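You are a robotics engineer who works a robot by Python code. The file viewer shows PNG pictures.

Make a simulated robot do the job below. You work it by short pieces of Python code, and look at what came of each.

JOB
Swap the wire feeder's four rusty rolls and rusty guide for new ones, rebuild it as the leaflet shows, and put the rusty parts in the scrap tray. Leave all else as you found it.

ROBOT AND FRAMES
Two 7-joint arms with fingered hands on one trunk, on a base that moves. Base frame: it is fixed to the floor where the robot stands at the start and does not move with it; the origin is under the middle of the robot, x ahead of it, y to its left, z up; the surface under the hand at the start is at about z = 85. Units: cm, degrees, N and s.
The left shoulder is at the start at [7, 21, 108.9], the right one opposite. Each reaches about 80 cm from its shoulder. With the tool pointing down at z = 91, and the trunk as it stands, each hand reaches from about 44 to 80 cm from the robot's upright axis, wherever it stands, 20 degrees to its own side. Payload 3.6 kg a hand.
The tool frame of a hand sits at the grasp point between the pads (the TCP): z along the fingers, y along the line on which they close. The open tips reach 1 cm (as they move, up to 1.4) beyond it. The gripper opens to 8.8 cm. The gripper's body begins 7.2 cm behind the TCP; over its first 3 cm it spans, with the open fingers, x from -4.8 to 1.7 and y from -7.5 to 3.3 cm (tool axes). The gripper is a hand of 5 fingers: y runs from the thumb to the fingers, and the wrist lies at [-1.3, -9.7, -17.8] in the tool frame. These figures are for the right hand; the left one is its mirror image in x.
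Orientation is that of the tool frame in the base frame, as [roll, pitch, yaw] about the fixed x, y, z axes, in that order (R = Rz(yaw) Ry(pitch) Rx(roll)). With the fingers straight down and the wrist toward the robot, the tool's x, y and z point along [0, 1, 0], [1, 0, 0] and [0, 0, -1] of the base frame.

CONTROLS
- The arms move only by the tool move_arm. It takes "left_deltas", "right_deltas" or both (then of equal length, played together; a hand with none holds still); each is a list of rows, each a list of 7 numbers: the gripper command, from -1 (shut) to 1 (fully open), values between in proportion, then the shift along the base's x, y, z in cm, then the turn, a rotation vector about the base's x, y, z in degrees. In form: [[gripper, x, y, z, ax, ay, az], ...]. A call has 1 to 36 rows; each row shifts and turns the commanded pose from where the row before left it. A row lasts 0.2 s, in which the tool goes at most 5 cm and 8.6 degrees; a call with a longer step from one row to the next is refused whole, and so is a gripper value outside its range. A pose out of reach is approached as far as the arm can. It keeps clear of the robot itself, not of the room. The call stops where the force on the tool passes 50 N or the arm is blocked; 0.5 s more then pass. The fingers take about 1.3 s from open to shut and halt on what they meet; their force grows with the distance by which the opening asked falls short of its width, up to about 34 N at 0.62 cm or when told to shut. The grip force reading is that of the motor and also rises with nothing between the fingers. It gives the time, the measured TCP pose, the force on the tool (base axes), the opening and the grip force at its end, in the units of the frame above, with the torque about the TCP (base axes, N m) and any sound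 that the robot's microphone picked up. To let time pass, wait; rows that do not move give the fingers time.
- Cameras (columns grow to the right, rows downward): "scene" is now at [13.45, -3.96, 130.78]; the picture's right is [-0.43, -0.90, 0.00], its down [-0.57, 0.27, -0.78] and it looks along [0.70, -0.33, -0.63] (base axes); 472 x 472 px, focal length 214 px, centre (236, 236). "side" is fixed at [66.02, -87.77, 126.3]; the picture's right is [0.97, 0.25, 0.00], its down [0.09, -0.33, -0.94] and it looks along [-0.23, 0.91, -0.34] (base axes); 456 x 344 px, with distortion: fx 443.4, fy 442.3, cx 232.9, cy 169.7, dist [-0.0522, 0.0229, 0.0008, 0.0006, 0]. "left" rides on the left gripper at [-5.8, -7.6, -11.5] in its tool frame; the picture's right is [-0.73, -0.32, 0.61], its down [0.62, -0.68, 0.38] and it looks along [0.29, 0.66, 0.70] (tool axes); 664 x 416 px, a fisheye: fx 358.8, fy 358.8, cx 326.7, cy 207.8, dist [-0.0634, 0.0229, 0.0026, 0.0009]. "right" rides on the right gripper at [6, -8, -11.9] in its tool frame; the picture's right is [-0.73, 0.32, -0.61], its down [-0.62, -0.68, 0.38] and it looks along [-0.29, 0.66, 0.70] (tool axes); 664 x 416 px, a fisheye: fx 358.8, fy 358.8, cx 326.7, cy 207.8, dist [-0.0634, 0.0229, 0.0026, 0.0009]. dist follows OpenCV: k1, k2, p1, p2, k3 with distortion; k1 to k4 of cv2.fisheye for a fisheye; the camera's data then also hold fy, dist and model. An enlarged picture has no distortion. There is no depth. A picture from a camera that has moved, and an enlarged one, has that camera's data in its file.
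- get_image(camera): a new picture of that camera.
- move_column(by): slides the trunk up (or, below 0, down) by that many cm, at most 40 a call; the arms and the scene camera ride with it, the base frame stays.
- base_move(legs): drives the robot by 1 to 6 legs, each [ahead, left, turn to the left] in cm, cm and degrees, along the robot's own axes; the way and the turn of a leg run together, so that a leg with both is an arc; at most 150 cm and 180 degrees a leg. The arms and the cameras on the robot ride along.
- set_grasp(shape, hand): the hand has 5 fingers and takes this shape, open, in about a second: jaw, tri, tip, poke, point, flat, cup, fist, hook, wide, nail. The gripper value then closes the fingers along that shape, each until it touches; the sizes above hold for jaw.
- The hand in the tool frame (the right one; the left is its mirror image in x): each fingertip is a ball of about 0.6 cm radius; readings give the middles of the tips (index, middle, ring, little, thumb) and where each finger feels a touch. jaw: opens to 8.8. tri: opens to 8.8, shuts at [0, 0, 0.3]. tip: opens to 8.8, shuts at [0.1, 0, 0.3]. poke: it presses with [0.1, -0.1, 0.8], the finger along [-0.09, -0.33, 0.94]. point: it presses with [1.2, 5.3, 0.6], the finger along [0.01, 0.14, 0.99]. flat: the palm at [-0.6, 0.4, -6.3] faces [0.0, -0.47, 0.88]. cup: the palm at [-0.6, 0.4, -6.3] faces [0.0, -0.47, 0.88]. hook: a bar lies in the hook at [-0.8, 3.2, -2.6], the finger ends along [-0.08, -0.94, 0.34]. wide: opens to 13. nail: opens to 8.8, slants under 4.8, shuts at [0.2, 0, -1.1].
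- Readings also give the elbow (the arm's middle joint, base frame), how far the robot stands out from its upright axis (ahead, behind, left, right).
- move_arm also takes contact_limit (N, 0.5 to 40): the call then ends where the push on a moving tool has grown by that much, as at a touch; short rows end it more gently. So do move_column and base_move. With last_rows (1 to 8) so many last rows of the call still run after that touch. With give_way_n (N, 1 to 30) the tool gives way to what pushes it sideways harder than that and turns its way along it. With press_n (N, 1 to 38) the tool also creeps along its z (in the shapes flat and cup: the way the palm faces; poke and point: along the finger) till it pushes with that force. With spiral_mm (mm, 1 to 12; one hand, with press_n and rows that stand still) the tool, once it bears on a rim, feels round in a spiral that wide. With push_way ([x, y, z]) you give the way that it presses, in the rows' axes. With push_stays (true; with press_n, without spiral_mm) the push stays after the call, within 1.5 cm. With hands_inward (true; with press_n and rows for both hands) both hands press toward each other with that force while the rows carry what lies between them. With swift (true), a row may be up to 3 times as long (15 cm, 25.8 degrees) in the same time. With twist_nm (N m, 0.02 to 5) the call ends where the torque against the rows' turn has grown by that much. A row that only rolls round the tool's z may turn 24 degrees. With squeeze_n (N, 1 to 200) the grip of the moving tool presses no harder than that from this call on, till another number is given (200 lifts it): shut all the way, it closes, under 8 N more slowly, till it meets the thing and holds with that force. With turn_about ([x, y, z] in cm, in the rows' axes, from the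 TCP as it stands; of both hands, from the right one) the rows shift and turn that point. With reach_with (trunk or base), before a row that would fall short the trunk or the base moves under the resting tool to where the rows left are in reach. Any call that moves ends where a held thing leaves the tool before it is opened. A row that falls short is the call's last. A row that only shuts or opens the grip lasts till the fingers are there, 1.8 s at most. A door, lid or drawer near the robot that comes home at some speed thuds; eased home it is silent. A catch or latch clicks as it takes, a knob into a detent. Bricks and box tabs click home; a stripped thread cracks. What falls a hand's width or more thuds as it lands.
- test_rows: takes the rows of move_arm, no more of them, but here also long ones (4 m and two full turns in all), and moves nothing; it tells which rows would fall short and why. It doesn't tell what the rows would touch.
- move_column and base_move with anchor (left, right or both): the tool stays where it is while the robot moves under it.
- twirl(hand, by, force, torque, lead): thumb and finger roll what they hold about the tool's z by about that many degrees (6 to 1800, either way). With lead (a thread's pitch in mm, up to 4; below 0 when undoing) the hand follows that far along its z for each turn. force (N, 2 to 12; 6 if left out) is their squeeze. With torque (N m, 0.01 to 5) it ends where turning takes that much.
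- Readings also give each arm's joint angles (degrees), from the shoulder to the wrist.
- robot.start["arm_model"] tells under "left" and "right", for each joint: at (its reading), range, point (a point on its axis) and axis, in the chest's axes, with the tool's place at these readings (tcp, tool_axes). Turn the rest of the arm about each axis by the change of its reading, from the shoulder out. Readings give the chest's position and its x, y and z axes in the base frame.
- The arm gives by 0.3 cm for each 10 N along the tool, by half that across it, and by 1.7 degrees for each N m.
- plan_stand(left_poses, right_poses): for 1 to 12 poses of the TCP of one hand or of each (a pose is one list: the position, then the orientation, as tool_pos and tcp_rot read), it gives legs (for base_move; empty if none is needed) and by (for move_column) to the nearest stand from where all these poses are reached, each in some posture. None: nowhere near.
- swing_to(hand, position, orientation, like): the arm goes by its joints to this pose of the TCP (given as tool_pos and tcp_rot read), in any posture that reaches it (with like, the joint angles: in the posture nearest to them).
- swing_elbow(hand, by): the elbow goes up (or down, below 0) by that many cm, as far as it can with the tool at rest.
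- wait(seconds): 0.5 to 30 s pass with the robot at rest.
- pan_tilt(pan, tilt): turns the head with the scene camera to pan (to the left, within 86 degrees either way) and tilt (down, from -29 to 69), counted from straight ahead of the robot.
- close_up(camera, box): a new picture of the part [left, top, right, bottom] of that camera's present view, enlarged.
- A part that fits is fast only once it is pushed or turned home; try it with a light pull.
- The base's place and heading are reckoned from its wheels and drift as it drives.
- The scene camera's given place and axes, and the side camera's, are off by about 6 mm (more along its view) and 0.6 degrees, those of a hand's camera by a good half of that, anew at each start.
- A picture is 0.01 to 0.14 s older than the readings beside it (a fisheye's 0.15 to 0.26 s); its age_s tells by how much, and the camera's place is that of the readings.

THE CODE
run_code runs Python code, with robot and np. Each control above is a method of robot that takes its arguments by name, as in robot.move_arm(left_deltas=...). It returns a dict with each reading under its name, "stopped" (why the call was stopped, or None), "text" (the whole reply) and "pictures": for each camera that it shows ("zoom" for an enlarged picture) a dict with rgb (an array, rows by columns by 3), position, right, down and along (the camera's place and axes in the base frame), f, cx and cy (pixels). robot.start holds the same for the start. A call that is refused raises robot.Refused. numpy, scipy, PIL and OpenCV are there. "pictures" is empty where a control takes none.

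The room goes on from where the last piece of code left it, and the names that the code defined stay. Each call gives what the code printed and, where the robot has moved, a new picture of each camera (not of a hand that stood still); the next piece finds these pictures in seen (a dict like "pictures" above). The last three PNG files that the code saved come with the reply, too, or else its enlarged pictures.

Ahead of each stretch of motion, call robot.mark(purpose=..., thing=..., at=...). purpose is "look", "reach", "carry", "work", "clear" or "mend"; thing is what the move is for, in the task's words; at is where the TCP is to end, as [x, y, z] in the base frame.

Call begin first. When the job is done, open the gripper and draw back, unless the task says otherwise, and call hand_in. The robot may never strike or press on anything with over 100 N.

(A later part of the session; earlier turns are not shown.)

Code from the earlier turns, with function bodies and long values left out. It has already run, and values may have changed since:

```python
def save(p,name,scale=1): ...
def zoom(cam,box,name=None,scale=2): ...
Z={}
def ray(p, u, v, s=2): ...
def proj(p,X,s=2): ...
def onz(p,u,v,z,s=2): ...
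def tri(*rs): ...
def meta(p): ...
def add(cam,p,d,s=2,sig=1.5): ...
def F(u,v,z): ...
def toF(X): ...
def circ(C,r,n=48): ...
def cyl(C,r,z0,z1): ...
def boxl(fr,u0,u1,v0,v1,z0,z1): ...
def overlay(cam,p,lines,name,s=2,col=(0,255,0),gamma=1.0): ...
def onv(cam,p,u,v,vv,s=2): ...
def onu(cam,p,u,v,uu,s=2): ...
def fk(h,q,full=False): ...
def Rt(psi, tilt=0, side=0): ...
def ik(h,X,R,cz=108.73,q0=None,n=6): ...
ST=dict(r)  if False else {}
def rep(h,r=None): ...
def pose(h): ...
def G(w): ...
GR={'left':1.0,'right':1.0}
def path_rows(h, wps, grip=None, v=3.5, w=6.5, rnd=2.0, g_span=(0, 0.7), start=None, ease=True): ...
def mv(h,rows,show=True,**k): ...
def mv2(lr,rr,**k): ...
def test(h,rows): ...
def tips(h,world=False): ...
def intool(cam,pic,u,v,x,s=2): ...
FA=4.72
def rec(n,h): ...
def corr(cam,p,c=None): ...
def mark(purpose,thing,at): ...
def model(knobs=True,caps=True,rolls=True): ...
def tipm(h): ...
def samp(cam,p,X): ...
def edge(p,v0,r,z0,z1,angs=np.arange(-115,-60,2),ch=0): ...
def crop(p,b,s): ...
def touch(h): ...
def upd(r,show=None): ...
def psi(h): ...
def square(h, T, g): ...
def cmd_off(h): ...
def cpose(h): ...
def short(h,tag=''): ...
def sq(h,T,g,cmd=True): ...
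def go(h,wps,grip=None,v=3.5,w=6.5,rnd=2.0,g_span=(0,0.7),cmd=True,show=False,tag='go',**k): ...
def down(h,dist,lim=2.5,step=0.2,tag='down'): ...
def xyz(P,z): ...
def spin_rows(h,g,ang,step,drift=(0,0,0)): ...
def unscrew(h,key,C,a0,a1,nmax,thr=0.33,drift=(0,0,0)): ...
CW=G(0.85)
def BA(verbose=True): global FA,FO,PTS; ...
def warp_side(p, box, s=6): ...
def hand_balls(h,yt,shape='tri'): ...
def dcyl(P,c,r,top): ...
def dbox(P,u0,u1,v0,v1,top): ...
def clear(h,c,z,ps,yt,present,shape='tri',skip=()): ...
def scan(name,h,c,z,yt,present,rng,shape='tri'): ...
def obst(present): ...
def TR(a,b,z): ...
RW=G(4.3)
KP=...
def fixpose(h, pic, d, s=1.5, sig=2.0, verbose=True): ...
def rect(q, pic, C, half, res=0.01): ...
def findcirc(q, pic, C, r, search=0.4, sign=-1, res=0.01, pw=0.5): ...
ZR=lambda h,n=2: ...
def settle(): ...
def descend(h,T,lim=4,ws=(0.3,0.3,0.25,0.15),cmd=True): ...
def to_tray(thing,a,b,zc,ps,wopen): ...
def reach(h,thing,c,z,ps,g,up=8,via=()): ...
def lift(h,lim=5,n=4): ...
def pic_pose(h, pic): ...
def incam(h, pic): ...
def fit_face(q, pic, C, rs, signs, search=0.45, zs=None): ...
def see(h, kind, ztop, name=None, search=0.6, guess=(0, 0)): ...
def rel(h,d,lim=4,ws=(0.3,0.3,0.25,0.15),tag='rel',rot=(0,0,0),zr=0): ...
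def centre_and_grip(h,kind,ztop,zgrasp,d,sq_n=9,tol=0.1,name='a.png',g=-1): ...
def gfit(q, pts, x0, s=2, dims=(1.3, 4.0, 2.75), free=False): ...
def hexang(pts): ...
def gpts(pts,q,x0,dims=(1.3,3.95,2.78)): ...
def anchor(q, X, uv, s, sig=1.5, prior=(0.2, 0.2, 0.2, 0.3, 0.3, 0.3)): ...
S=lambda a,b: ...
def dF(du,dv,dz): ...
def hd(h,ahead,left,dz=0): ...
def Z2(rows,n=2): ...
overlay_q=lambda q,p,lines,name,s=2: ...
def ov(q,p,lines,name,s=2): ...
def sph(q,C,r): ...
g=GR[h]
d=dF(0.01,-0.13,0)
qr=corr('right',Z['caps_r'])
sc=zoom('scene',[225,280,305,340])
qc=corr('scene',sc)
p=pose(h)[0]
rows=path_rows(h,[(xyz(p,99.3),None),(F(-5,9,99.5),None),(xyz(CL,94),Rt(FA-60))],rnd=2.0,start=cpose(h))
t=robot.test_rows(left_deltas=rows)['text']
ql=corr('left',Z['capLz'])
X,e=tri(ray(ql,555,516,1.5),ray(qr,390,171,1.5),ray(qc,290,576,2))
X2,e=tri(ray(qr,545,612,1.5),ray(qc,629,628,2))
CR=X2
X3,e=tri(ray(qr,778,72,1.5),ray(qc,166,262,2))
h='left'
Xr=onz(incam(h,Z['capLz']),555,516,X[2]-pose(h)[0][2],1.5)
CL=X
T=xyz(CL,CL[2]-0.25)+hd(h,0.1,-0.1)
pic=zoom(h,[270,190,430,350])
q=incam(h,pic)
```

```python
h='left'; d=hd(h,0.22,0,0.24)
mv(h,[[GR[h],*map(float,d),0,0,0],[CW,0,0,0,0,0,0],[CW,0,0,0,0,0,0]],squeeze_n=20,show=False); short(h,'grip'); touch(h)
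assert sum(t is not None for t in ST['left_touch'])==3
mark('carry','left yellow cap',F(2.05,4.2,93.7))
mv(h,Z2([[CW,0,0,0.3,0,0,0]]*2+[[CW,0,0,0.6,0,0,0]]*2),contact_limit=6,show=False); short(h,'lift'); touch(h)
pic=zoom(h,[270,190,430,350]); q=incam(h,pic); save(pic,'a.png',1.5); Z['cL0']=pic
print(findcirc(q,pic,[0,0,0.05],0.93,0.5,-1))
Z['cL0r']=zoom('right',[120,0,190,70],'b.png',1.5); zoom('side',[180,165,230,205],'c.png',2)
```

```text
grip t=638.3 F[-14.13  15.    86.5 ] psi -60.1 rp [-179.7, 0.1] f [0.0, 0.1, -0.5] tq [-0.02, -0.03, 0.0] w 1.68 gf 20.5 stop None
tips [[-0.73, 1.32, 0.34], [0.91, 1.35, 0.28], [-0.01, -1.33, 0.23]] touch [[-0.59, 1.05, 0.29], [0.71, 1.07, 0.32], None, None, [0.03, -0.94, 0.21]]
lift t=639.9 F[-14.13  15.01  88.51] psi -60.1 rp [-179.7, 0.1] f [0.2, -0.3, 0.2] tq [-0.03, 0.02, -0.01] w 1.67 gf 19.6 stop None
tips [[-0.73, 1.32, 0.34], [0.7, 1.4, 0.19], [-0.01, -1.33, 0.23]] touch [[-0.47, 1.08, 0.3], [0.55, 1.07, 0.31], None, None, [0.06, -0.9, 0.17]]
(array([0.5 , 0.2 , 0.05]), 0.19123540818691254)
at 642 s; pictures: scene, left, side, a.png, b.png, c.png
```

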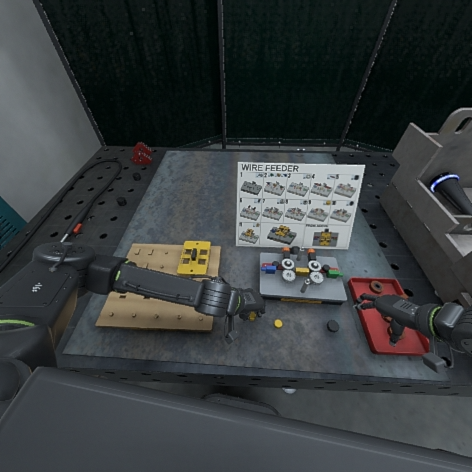

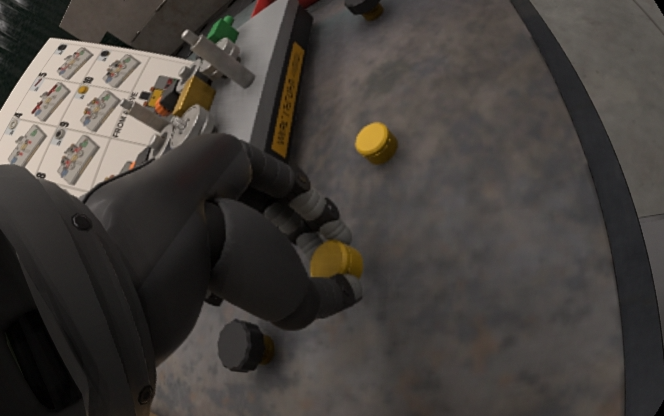

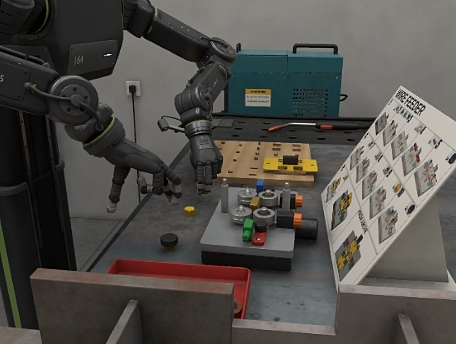

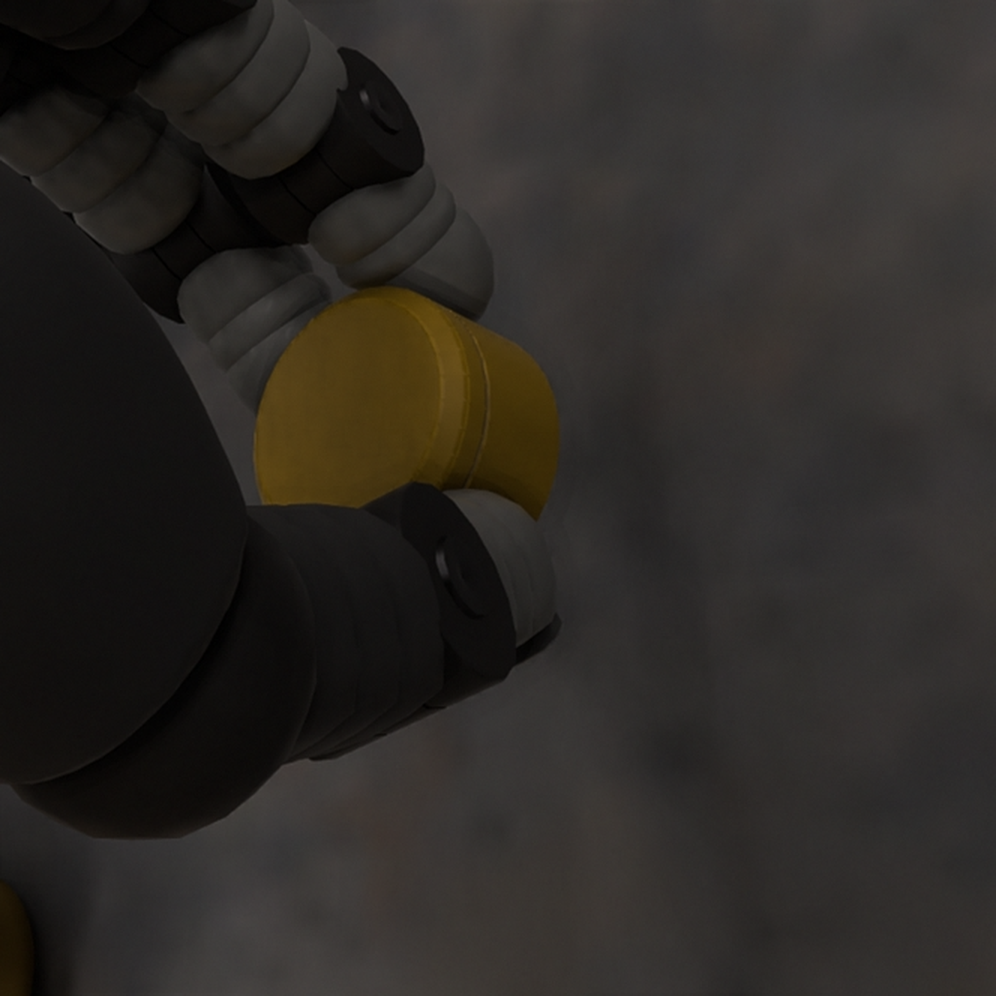

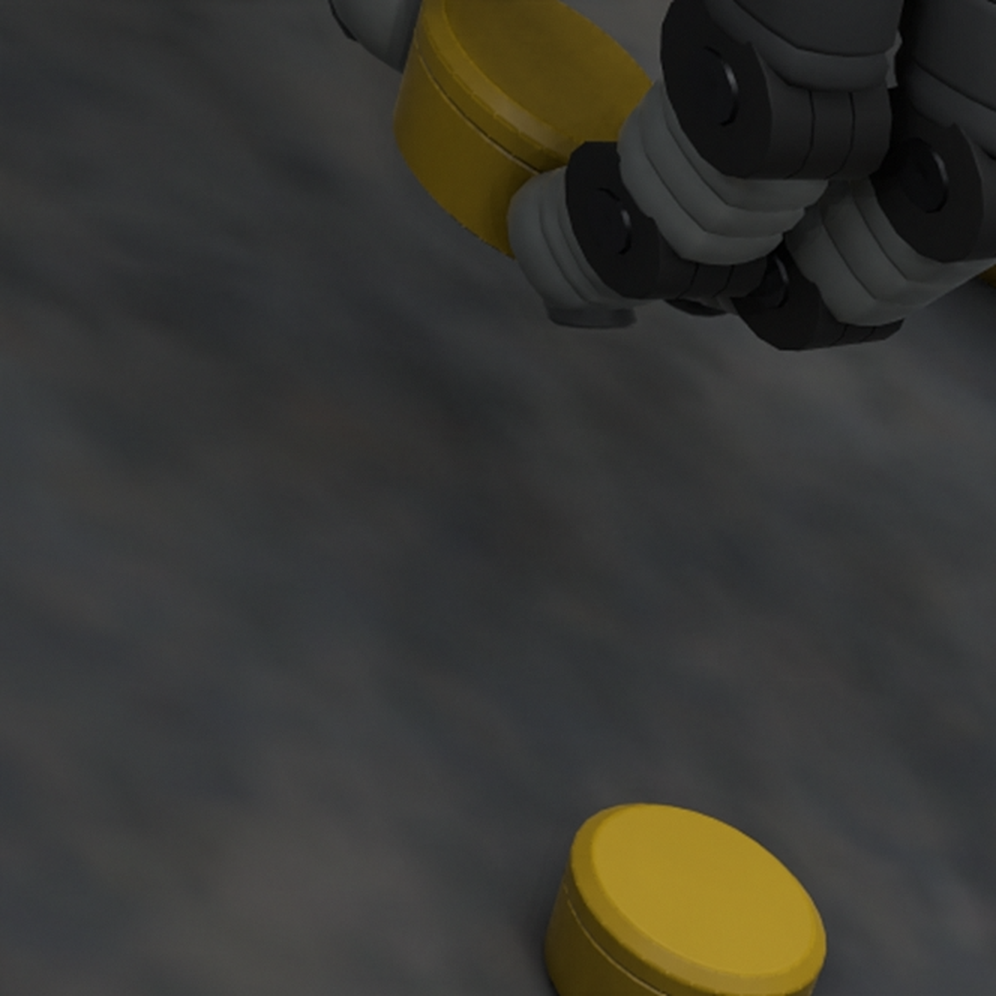

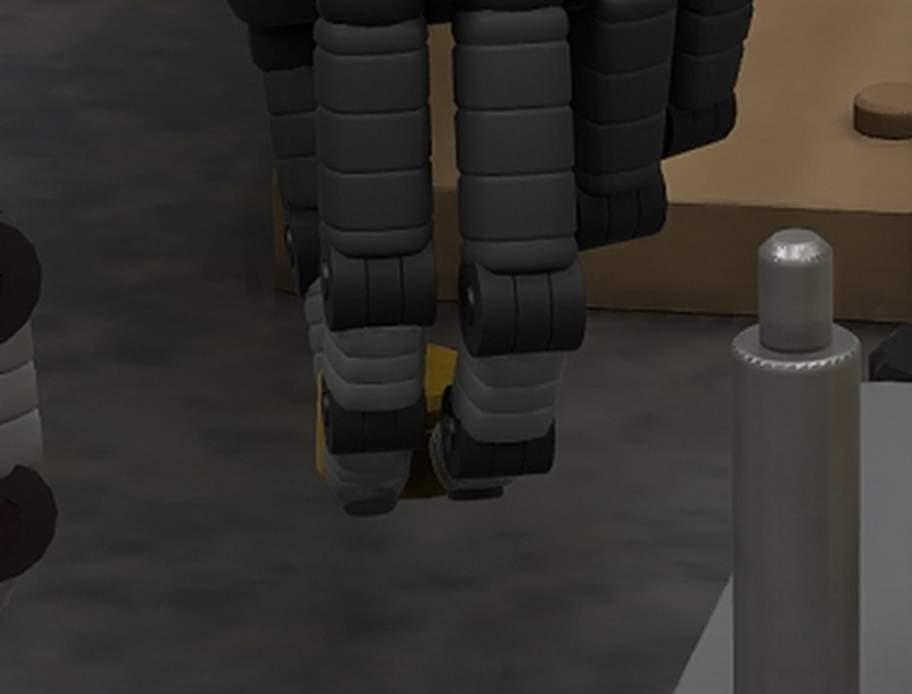

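```python
h='left'; p=pose(h)[0]
T=F(2.07,4.2,94.9)-hd(h,0.17,0.03)
rows=path_rows(h,[(xyz(p,96)+[1.5,0,0],None),(F(-4,7,99.4),Rt(FA-60)),(xyz(T,99.0),None),(T,None)],rnd=2.0,start=cpose(h),v=3.2)
t=robot.test_rows(left_deltas=rows)['text']; assert 'every row' in t,t
mv(h,Z2(rows),show=False); short(h,'above axle'); touch(h)
Z['cLw']=zoom('left',[250,100,530,380],'a.png',2)
Z['cLr']=zoom('right',[310,10,400,100],'b.png',1.5)
Z['cLs']=zoom('side',[230,170,300,222],'c.png',2)
```

```text
above axle t=647.4 F[ 1.89  4.42 94.98] psi -60.1 rp [-179.7, 0.1] f [0.4, 0.5, -0.4] tq [0.01, 0.0, 0.02] w 1.57 gf 20.3 stop None
tips [[-0.81, 1.33, 0.25], [0.7, 1.4, 0.19], [-0.01, -1.33, 0.23]] touch [[-0.45, 0.99, 0.26], [0.52, 1.05, 0.31], None, None, [-0.02, -0.91, 0.23]]
at 650 s; pictures: scene, left, side, a.png, b.png, c.png
```

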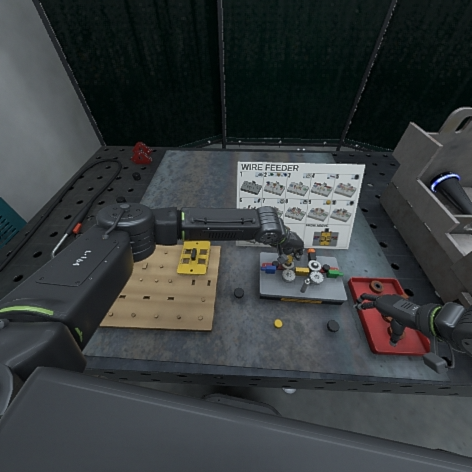

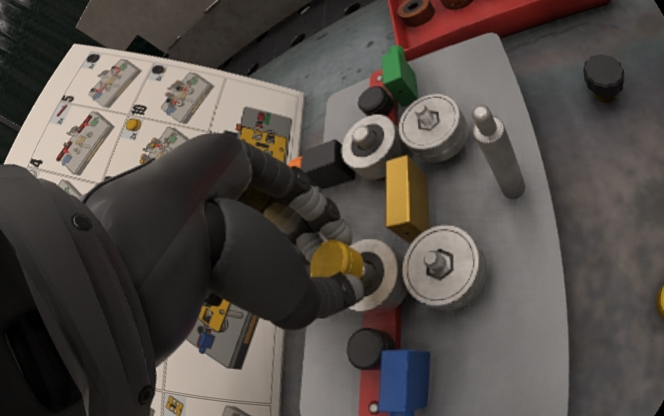

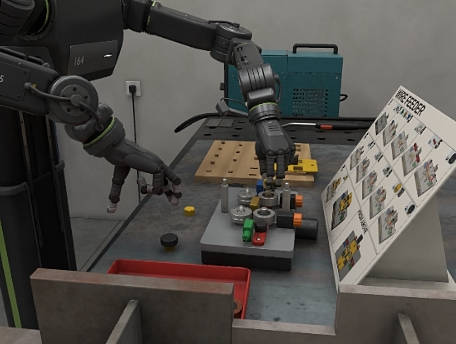

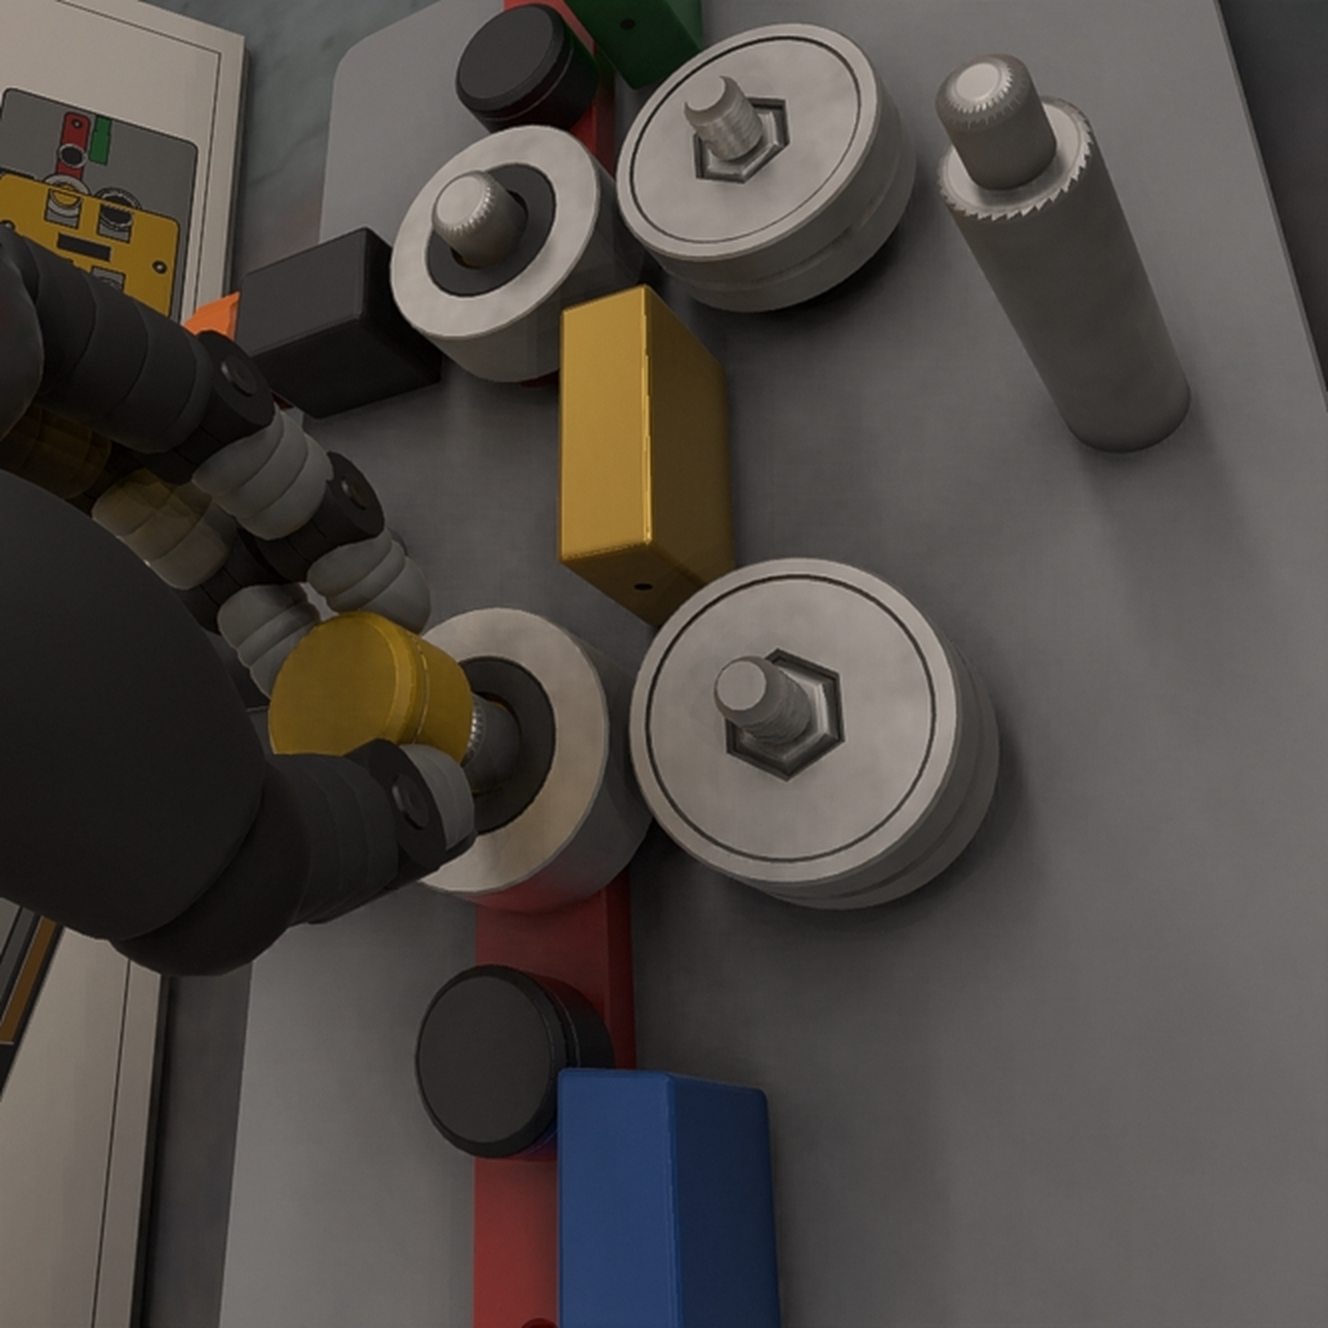

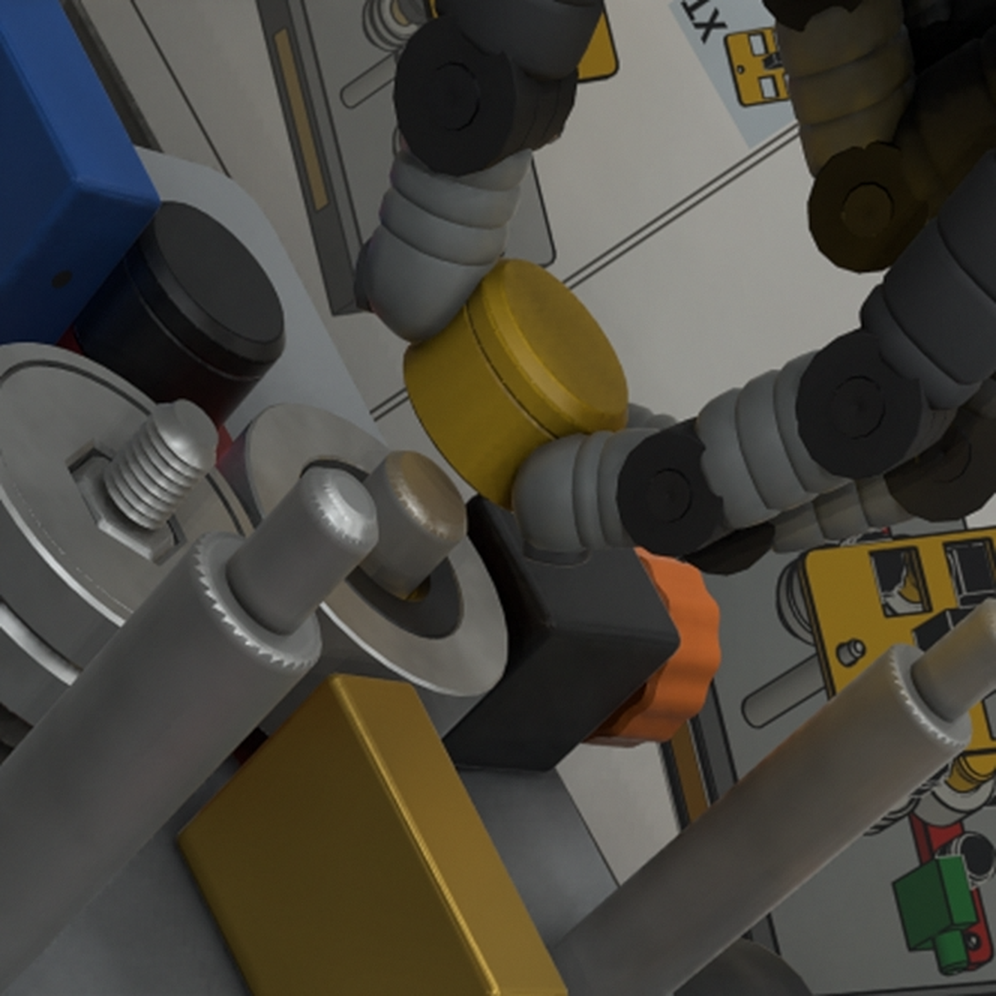

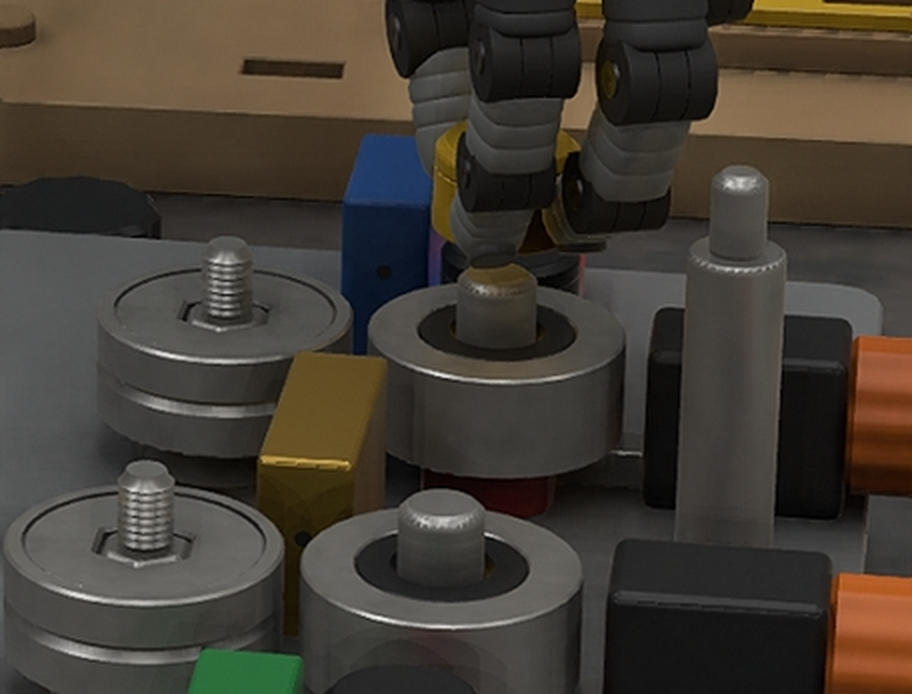

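```python
ql=anchor(corr('left',Z['cLw']),[KP['fpin'],KP['studL'],KP['studR'],F(-0.62,1.97,92.8)],[(977,81),(741,686),(704,94),(649,543)],2)
qr=anchor(corr('right',Z['cLr']),[KP['fpin'],KP['studL'],F(-0.62,1.97,92.8),F(-0.62,1.97,90.03)],[(350,502),(195,424),(334,674),(178,834)],1.5)
qs=anchor(corr('side',Z['cLs']),[KP['studR'],KP['studL'],KP['rpin']],[(146,467),(228,243),(740,171)],2)
X,e=tri(ray(ql,334,697,2),ray(qr,564,338,1.5)); print('cap top',toF(X),e)
A,s_=findcirc(ql,Z['cLw'],F(2.05,4.2,92.47),1.2,0.3,1); print('roll by left',toF(A))
A2,s_=findcirc(qr,Z['cLr'],F(2.05,4.2,92.47),1.2,0.3,1); print('roll by right',toF(A2))
A3,e=tri(ray(qr,432,487,1.5),ray(qs,497,271,2)); print('axle',toF(A3),e)
L=cyl(X,1.1,X[2]-1.3,X[2]-0.15)+cyl(X,0.93,X[2],X[2])+cyl(A3,0.6,92.47,93.15)
ov(ql,Z['cLw'],L,'a.png'); ov(qr,Z['cLr'],L,'b.png',1.5); ov(qs,Z['cLs'],L,'c.png')
```

```text
anchor [-0.    0.18  0.06 -0.06 -0.01 -0.2 ] res [-0.2  0.5  0.5 -1.1  0.8 -1.6 -1.   2.1]
  anchor [-0.24  0.02  0.2  -0.06  0.08 -0.28] res [-0.8 -0.2  2.7  0.6  0.8 -4.  -2.7  3.8]
  anchor [ 0.09 -0.16 -0.08  0.03  0.25 -0.05] res [-0.   1.  -0.8 -1.7  0.8  0.7]
cap top [ 2.2   4.33 95.4 ] [0.01 0.01]
roll by left [ 2.09  4.16 92.47]
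roll by right [ 1.99  4.09 92.47]
axle [ 2.09  4.2  93.31] [0. 0.]
at 650 s; pictures: a.png, b.png, c.png
```

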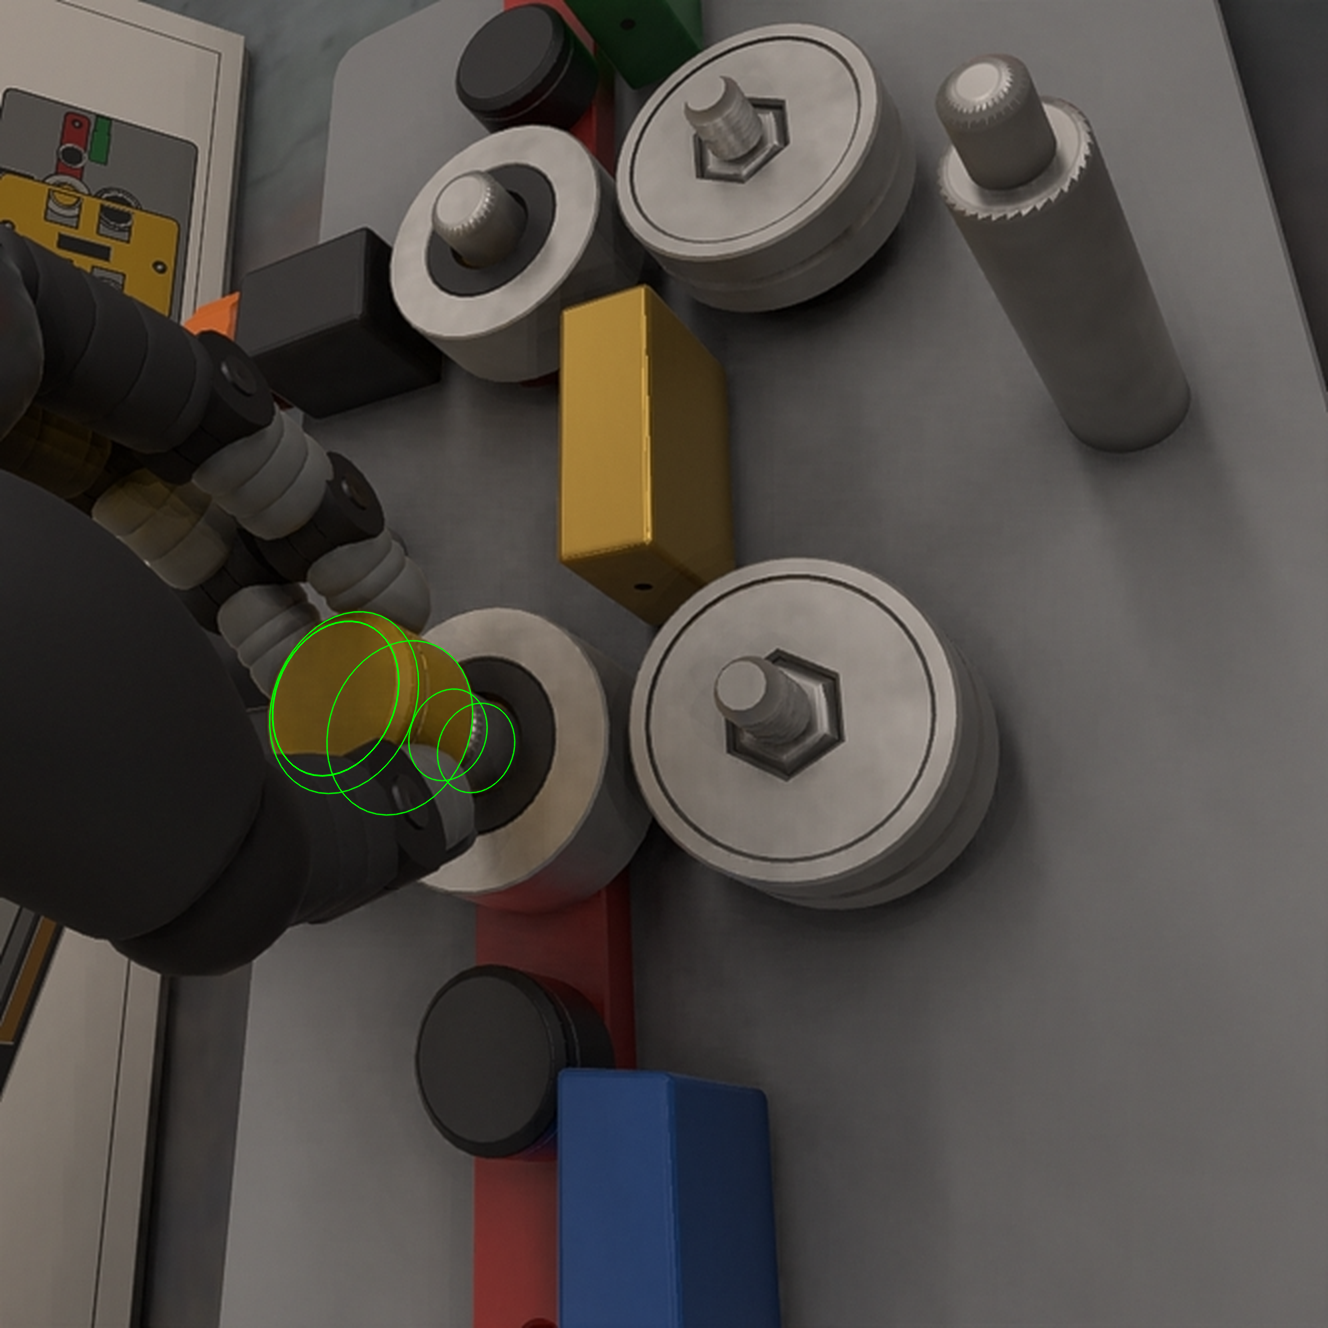

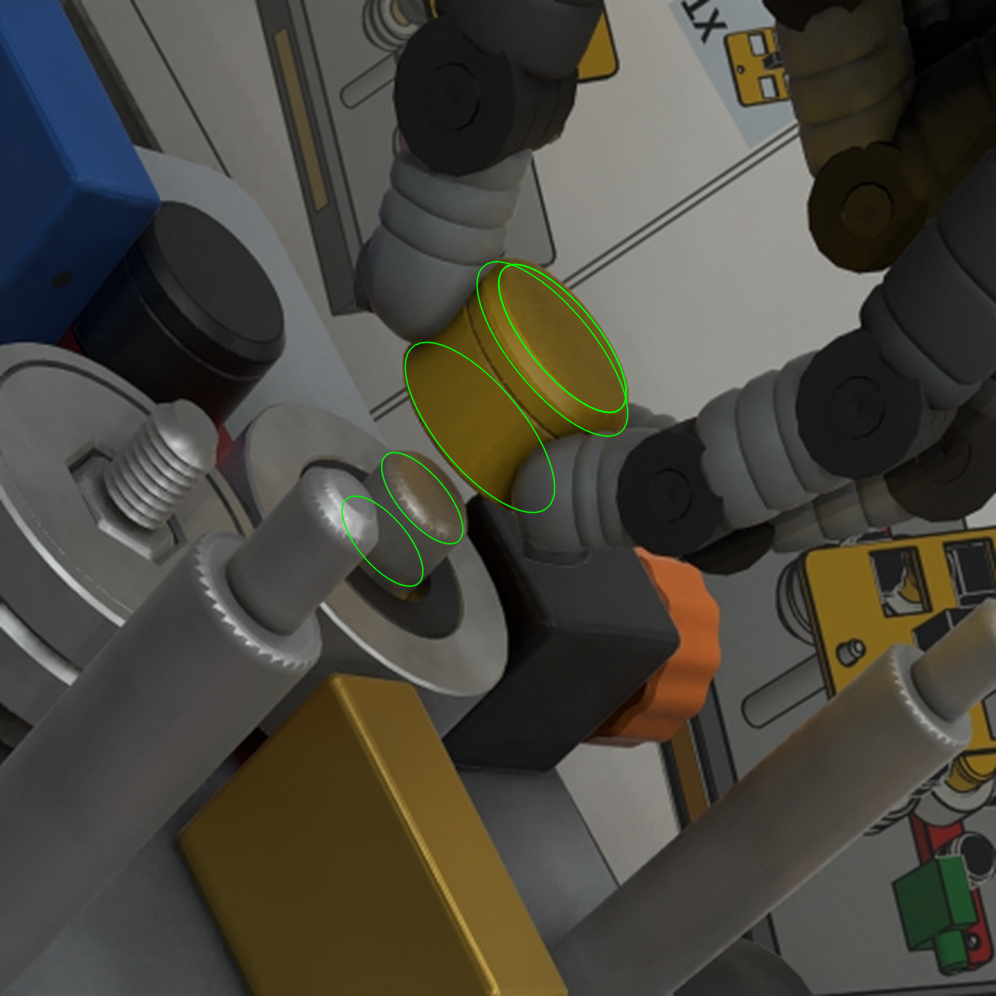

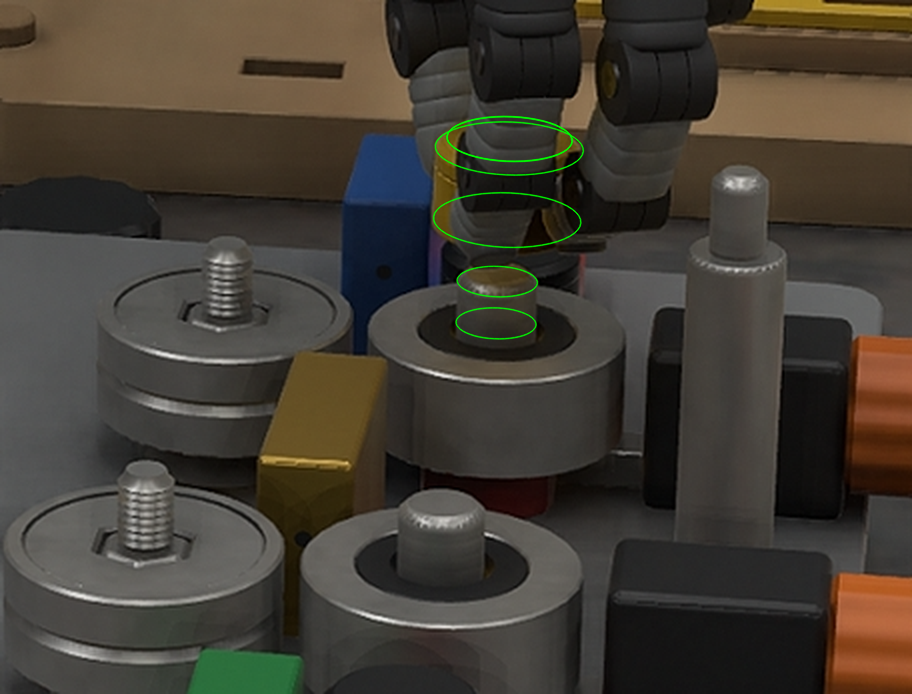

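```python
h='left'; g=GR[h]; d=dF(-0.11,-0.13,0)
rows=[[g,d[0],d[1],-0.35,0,0,0]]+[[g,0,0,-0.2,0,0,0]]*8
mv(h,[[float(x) for x in r] for r in rows],contact_limit=5,show=False); short(h,'onto axle'); touch(h)
z1=pose(h)[0][2]
Z['cL1s']=zoom('side',[230,175,300,227],'c.png',2); Z['cL1']=zoom(h,[270,190,430,350],'a.png',1.5)
```

```text
onto axle t=654.1 F[ 1.93  4.14 93.38] psi -60.1 rp [-179.7, 0.2] f [-0.3, 1.0, 1.1] tq [-0.01, -0.01, -0.02] w 1.64 gf 20.1 stop stopped in row 9 (left hand): the force on the tool changed by as much as was asked; the commanded pose now lies on the row's line, as far along as the tool got
   | heard: snap
tips [[-0.81, 1.33, 0.25], [0.71, 1.41, 0.15], [-0.12, -1.18, 0.15]] touch [[-0.47, 1.03, 0.21], [0.5, 1.14, 0.43], None, None, [-0.01, -0.98, 0.11]]
at 655 s; pictures: scene, left, side, c.png, a.png
```

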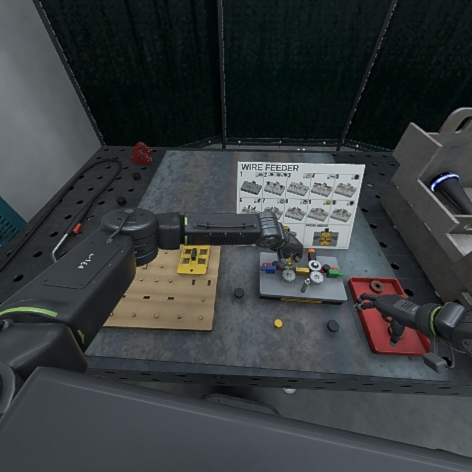

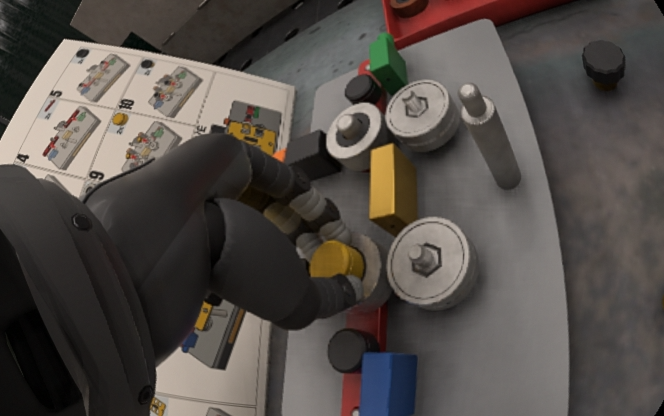

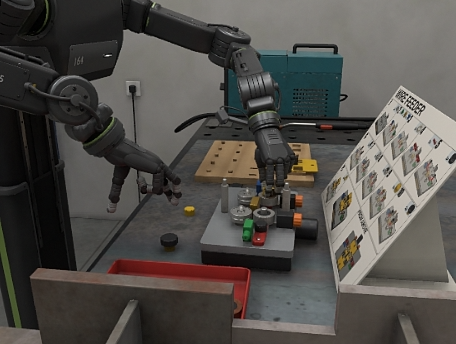

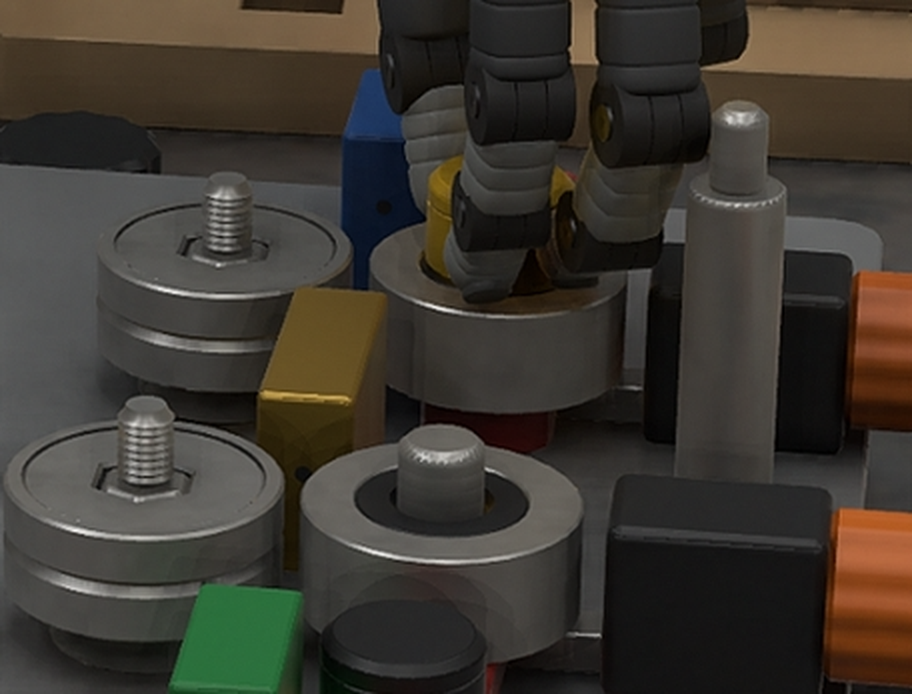

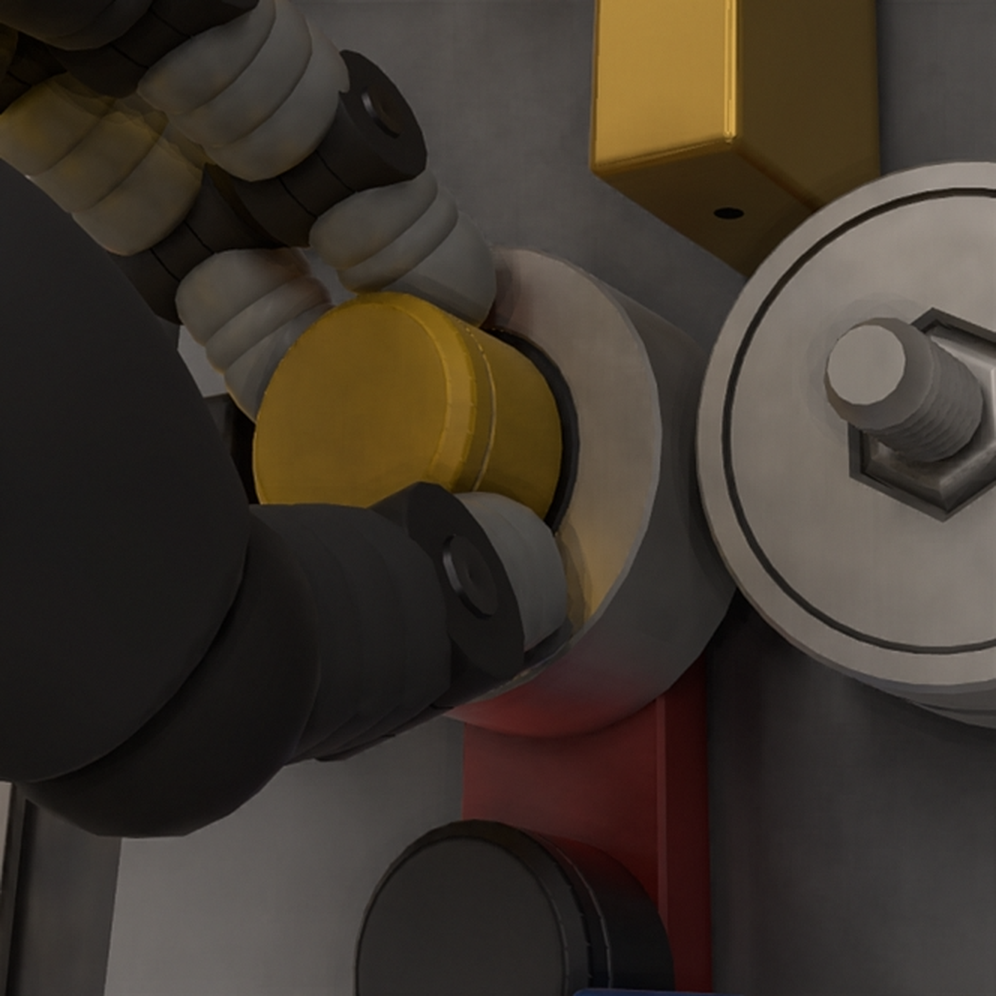

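```python
h='left'; mark('work','left yellow cap',pose(h)[0])
settle(); print(ST['left_mean force'])
mv(h,[[CW,0,0,0.03,0,0,0]]*8,contact_limit=3,show=False); short(h,'pull'); touch(h)
Z['cL2s']=zoom('side',[230,175,300,227],'c.png',2)
```

```text
[-0.73, 0.84, 1.83]
pull t=658.5 F[ 1.88  4.17 93.41] psi -60.0 rp [-179.9, 0.1] f [-0.8, 1.3, -0.8] tq [-0.07, -0.02, 0.01] w 1.62 gf 20.0 stop stopped in row 8 (left hand): the force on the tool changed by as much as was asked; the commanded pose now lies on the row's line, as far along as the tool got
tips [[-0.75, 1.16, 0.25], [0.71, 1.41, 0.15], [0.07, -1.32, 0.16]] touch [[-0.64, 1.02, 0.29], [0.56, 1.06, 0.38], None, None, [-0.06, -1.01, 0.2]]
at 659 s; pictures: scene, side, c.png
```

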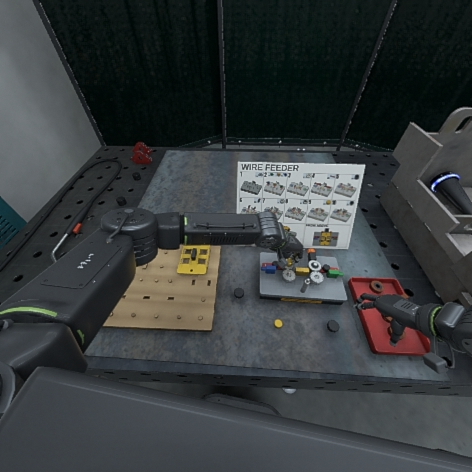

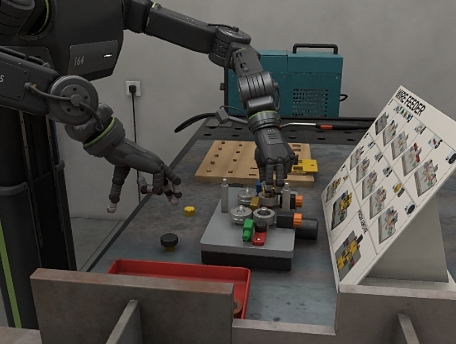

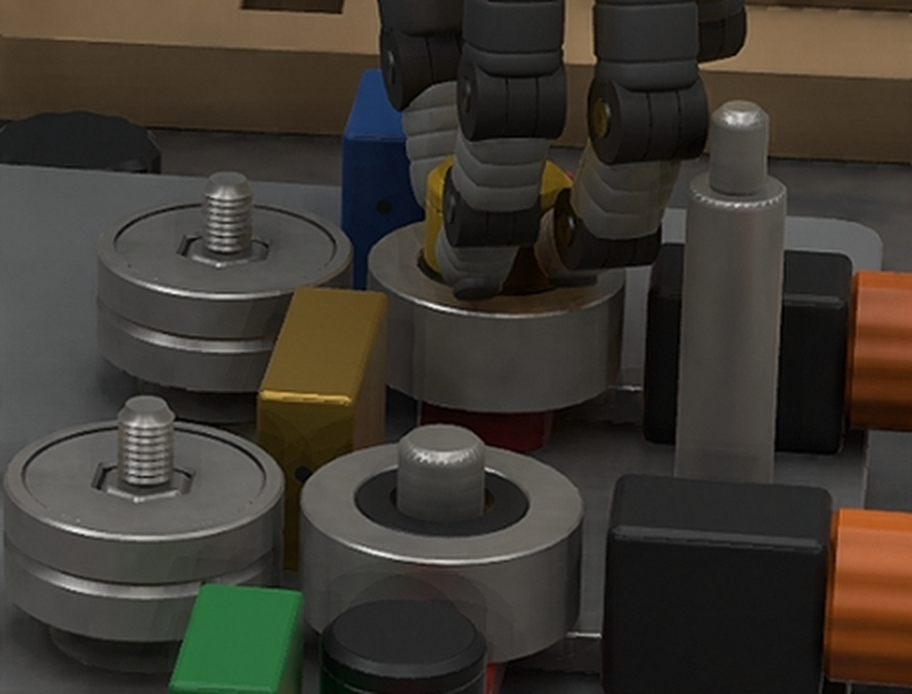

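```python
h='left'; rec('capLnew',h); p=pose(h)[0]
mark('clear','left yellow cap',xyz(p,99))
mv(h,[[G(2.9),0,0,0,0,0,0]],show=False); short(h,'open'); touch(h)
rel(h,[0,0,1.8],lim=4,ws=(0.2,0.35,0.45),tag='up'); assert not ST['stopped']
p=pose(h)[0]; a=np.radians(FA-70)
T=xyz(CR,86.68)+np.array([0.12*np.cos(a)+0.1*np.sin(a),0.12*np.sin(a)-0.1*np.cos(a),0])
mark('reach','right yellow cap',T)
rows=path_rows(h,[(xyz(p,99.3),None),(F(-7,5,99.5),None),(xyz(T,93),Rt(FA-70)),(T+[0,0,1.6],None)],G(3.2),rnd=2.0,start=cpose(h),g_span=(0.3,0.7))
t=robot.test_rows(left_deltas=rows)['text']; assert 'every row' in t,t
mv(h,rows,show=False); short(h,'over cap')
descend(h,T); assert not ST['stopped']
settle(); touch(h)
pic=zoom(h,[270,190,430,350]); q=incam(h,pic); save(pic,'a.png',1.5)
print(findcirc(q,pic,[0,0,0.1],0.93,0.5,-1))
Z['cL3s']=zoom('side',[230,175,300,227],'c.png',2)
```

```text
open t=661.0 F[ 1.89  4.06 93.56] psi -60.1 rp [-179.7, 0.1] f [0.3, -0.9, -0.6] tq [0.0, 0.01, -0.01] w 3.1 gf 0.1 stop None
tips [[-0.82, 2.06, 0.34], [0.77, 1.99, 0.34], [-0.04, -2.1, 0.21]] touch None
up t=662.4 F[ 1.77  4.06 95.08] psi -60.1 rp [-179.7, 0.1] f [-0.3, 0.3, -0.1] tq [0.03, 0.01, 0.02] w 3.1 gf 0.1 stop None
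over cap t=665.3 F[-14.76   7.01  88.13] psi -70.0 rp [179.8, -0.2] f [-0.3, 0.0, -0.7] tq [-0.02, -0.03, 0.0] w 3.21 gf 0.0 stop None
descend t=666.9 F[-14.81   6.93  86.53] psi -70.0 rp [179.8, -0.2] f [0.6, -0.3, -0.2] tq [0.02, 0.02, 0.03] w 3.21 gf 0.0 stop None
tips [[-0.81, 2.22, 0.29], [0.85, 2.26, 0.44], [0.02, -2.24, 0.26]] touch None
(array([0.18, 0.13, 0.1 ]), 0.37509727478027344)
at 669 s; pictures: scene, left, side, a.png, c.png
```

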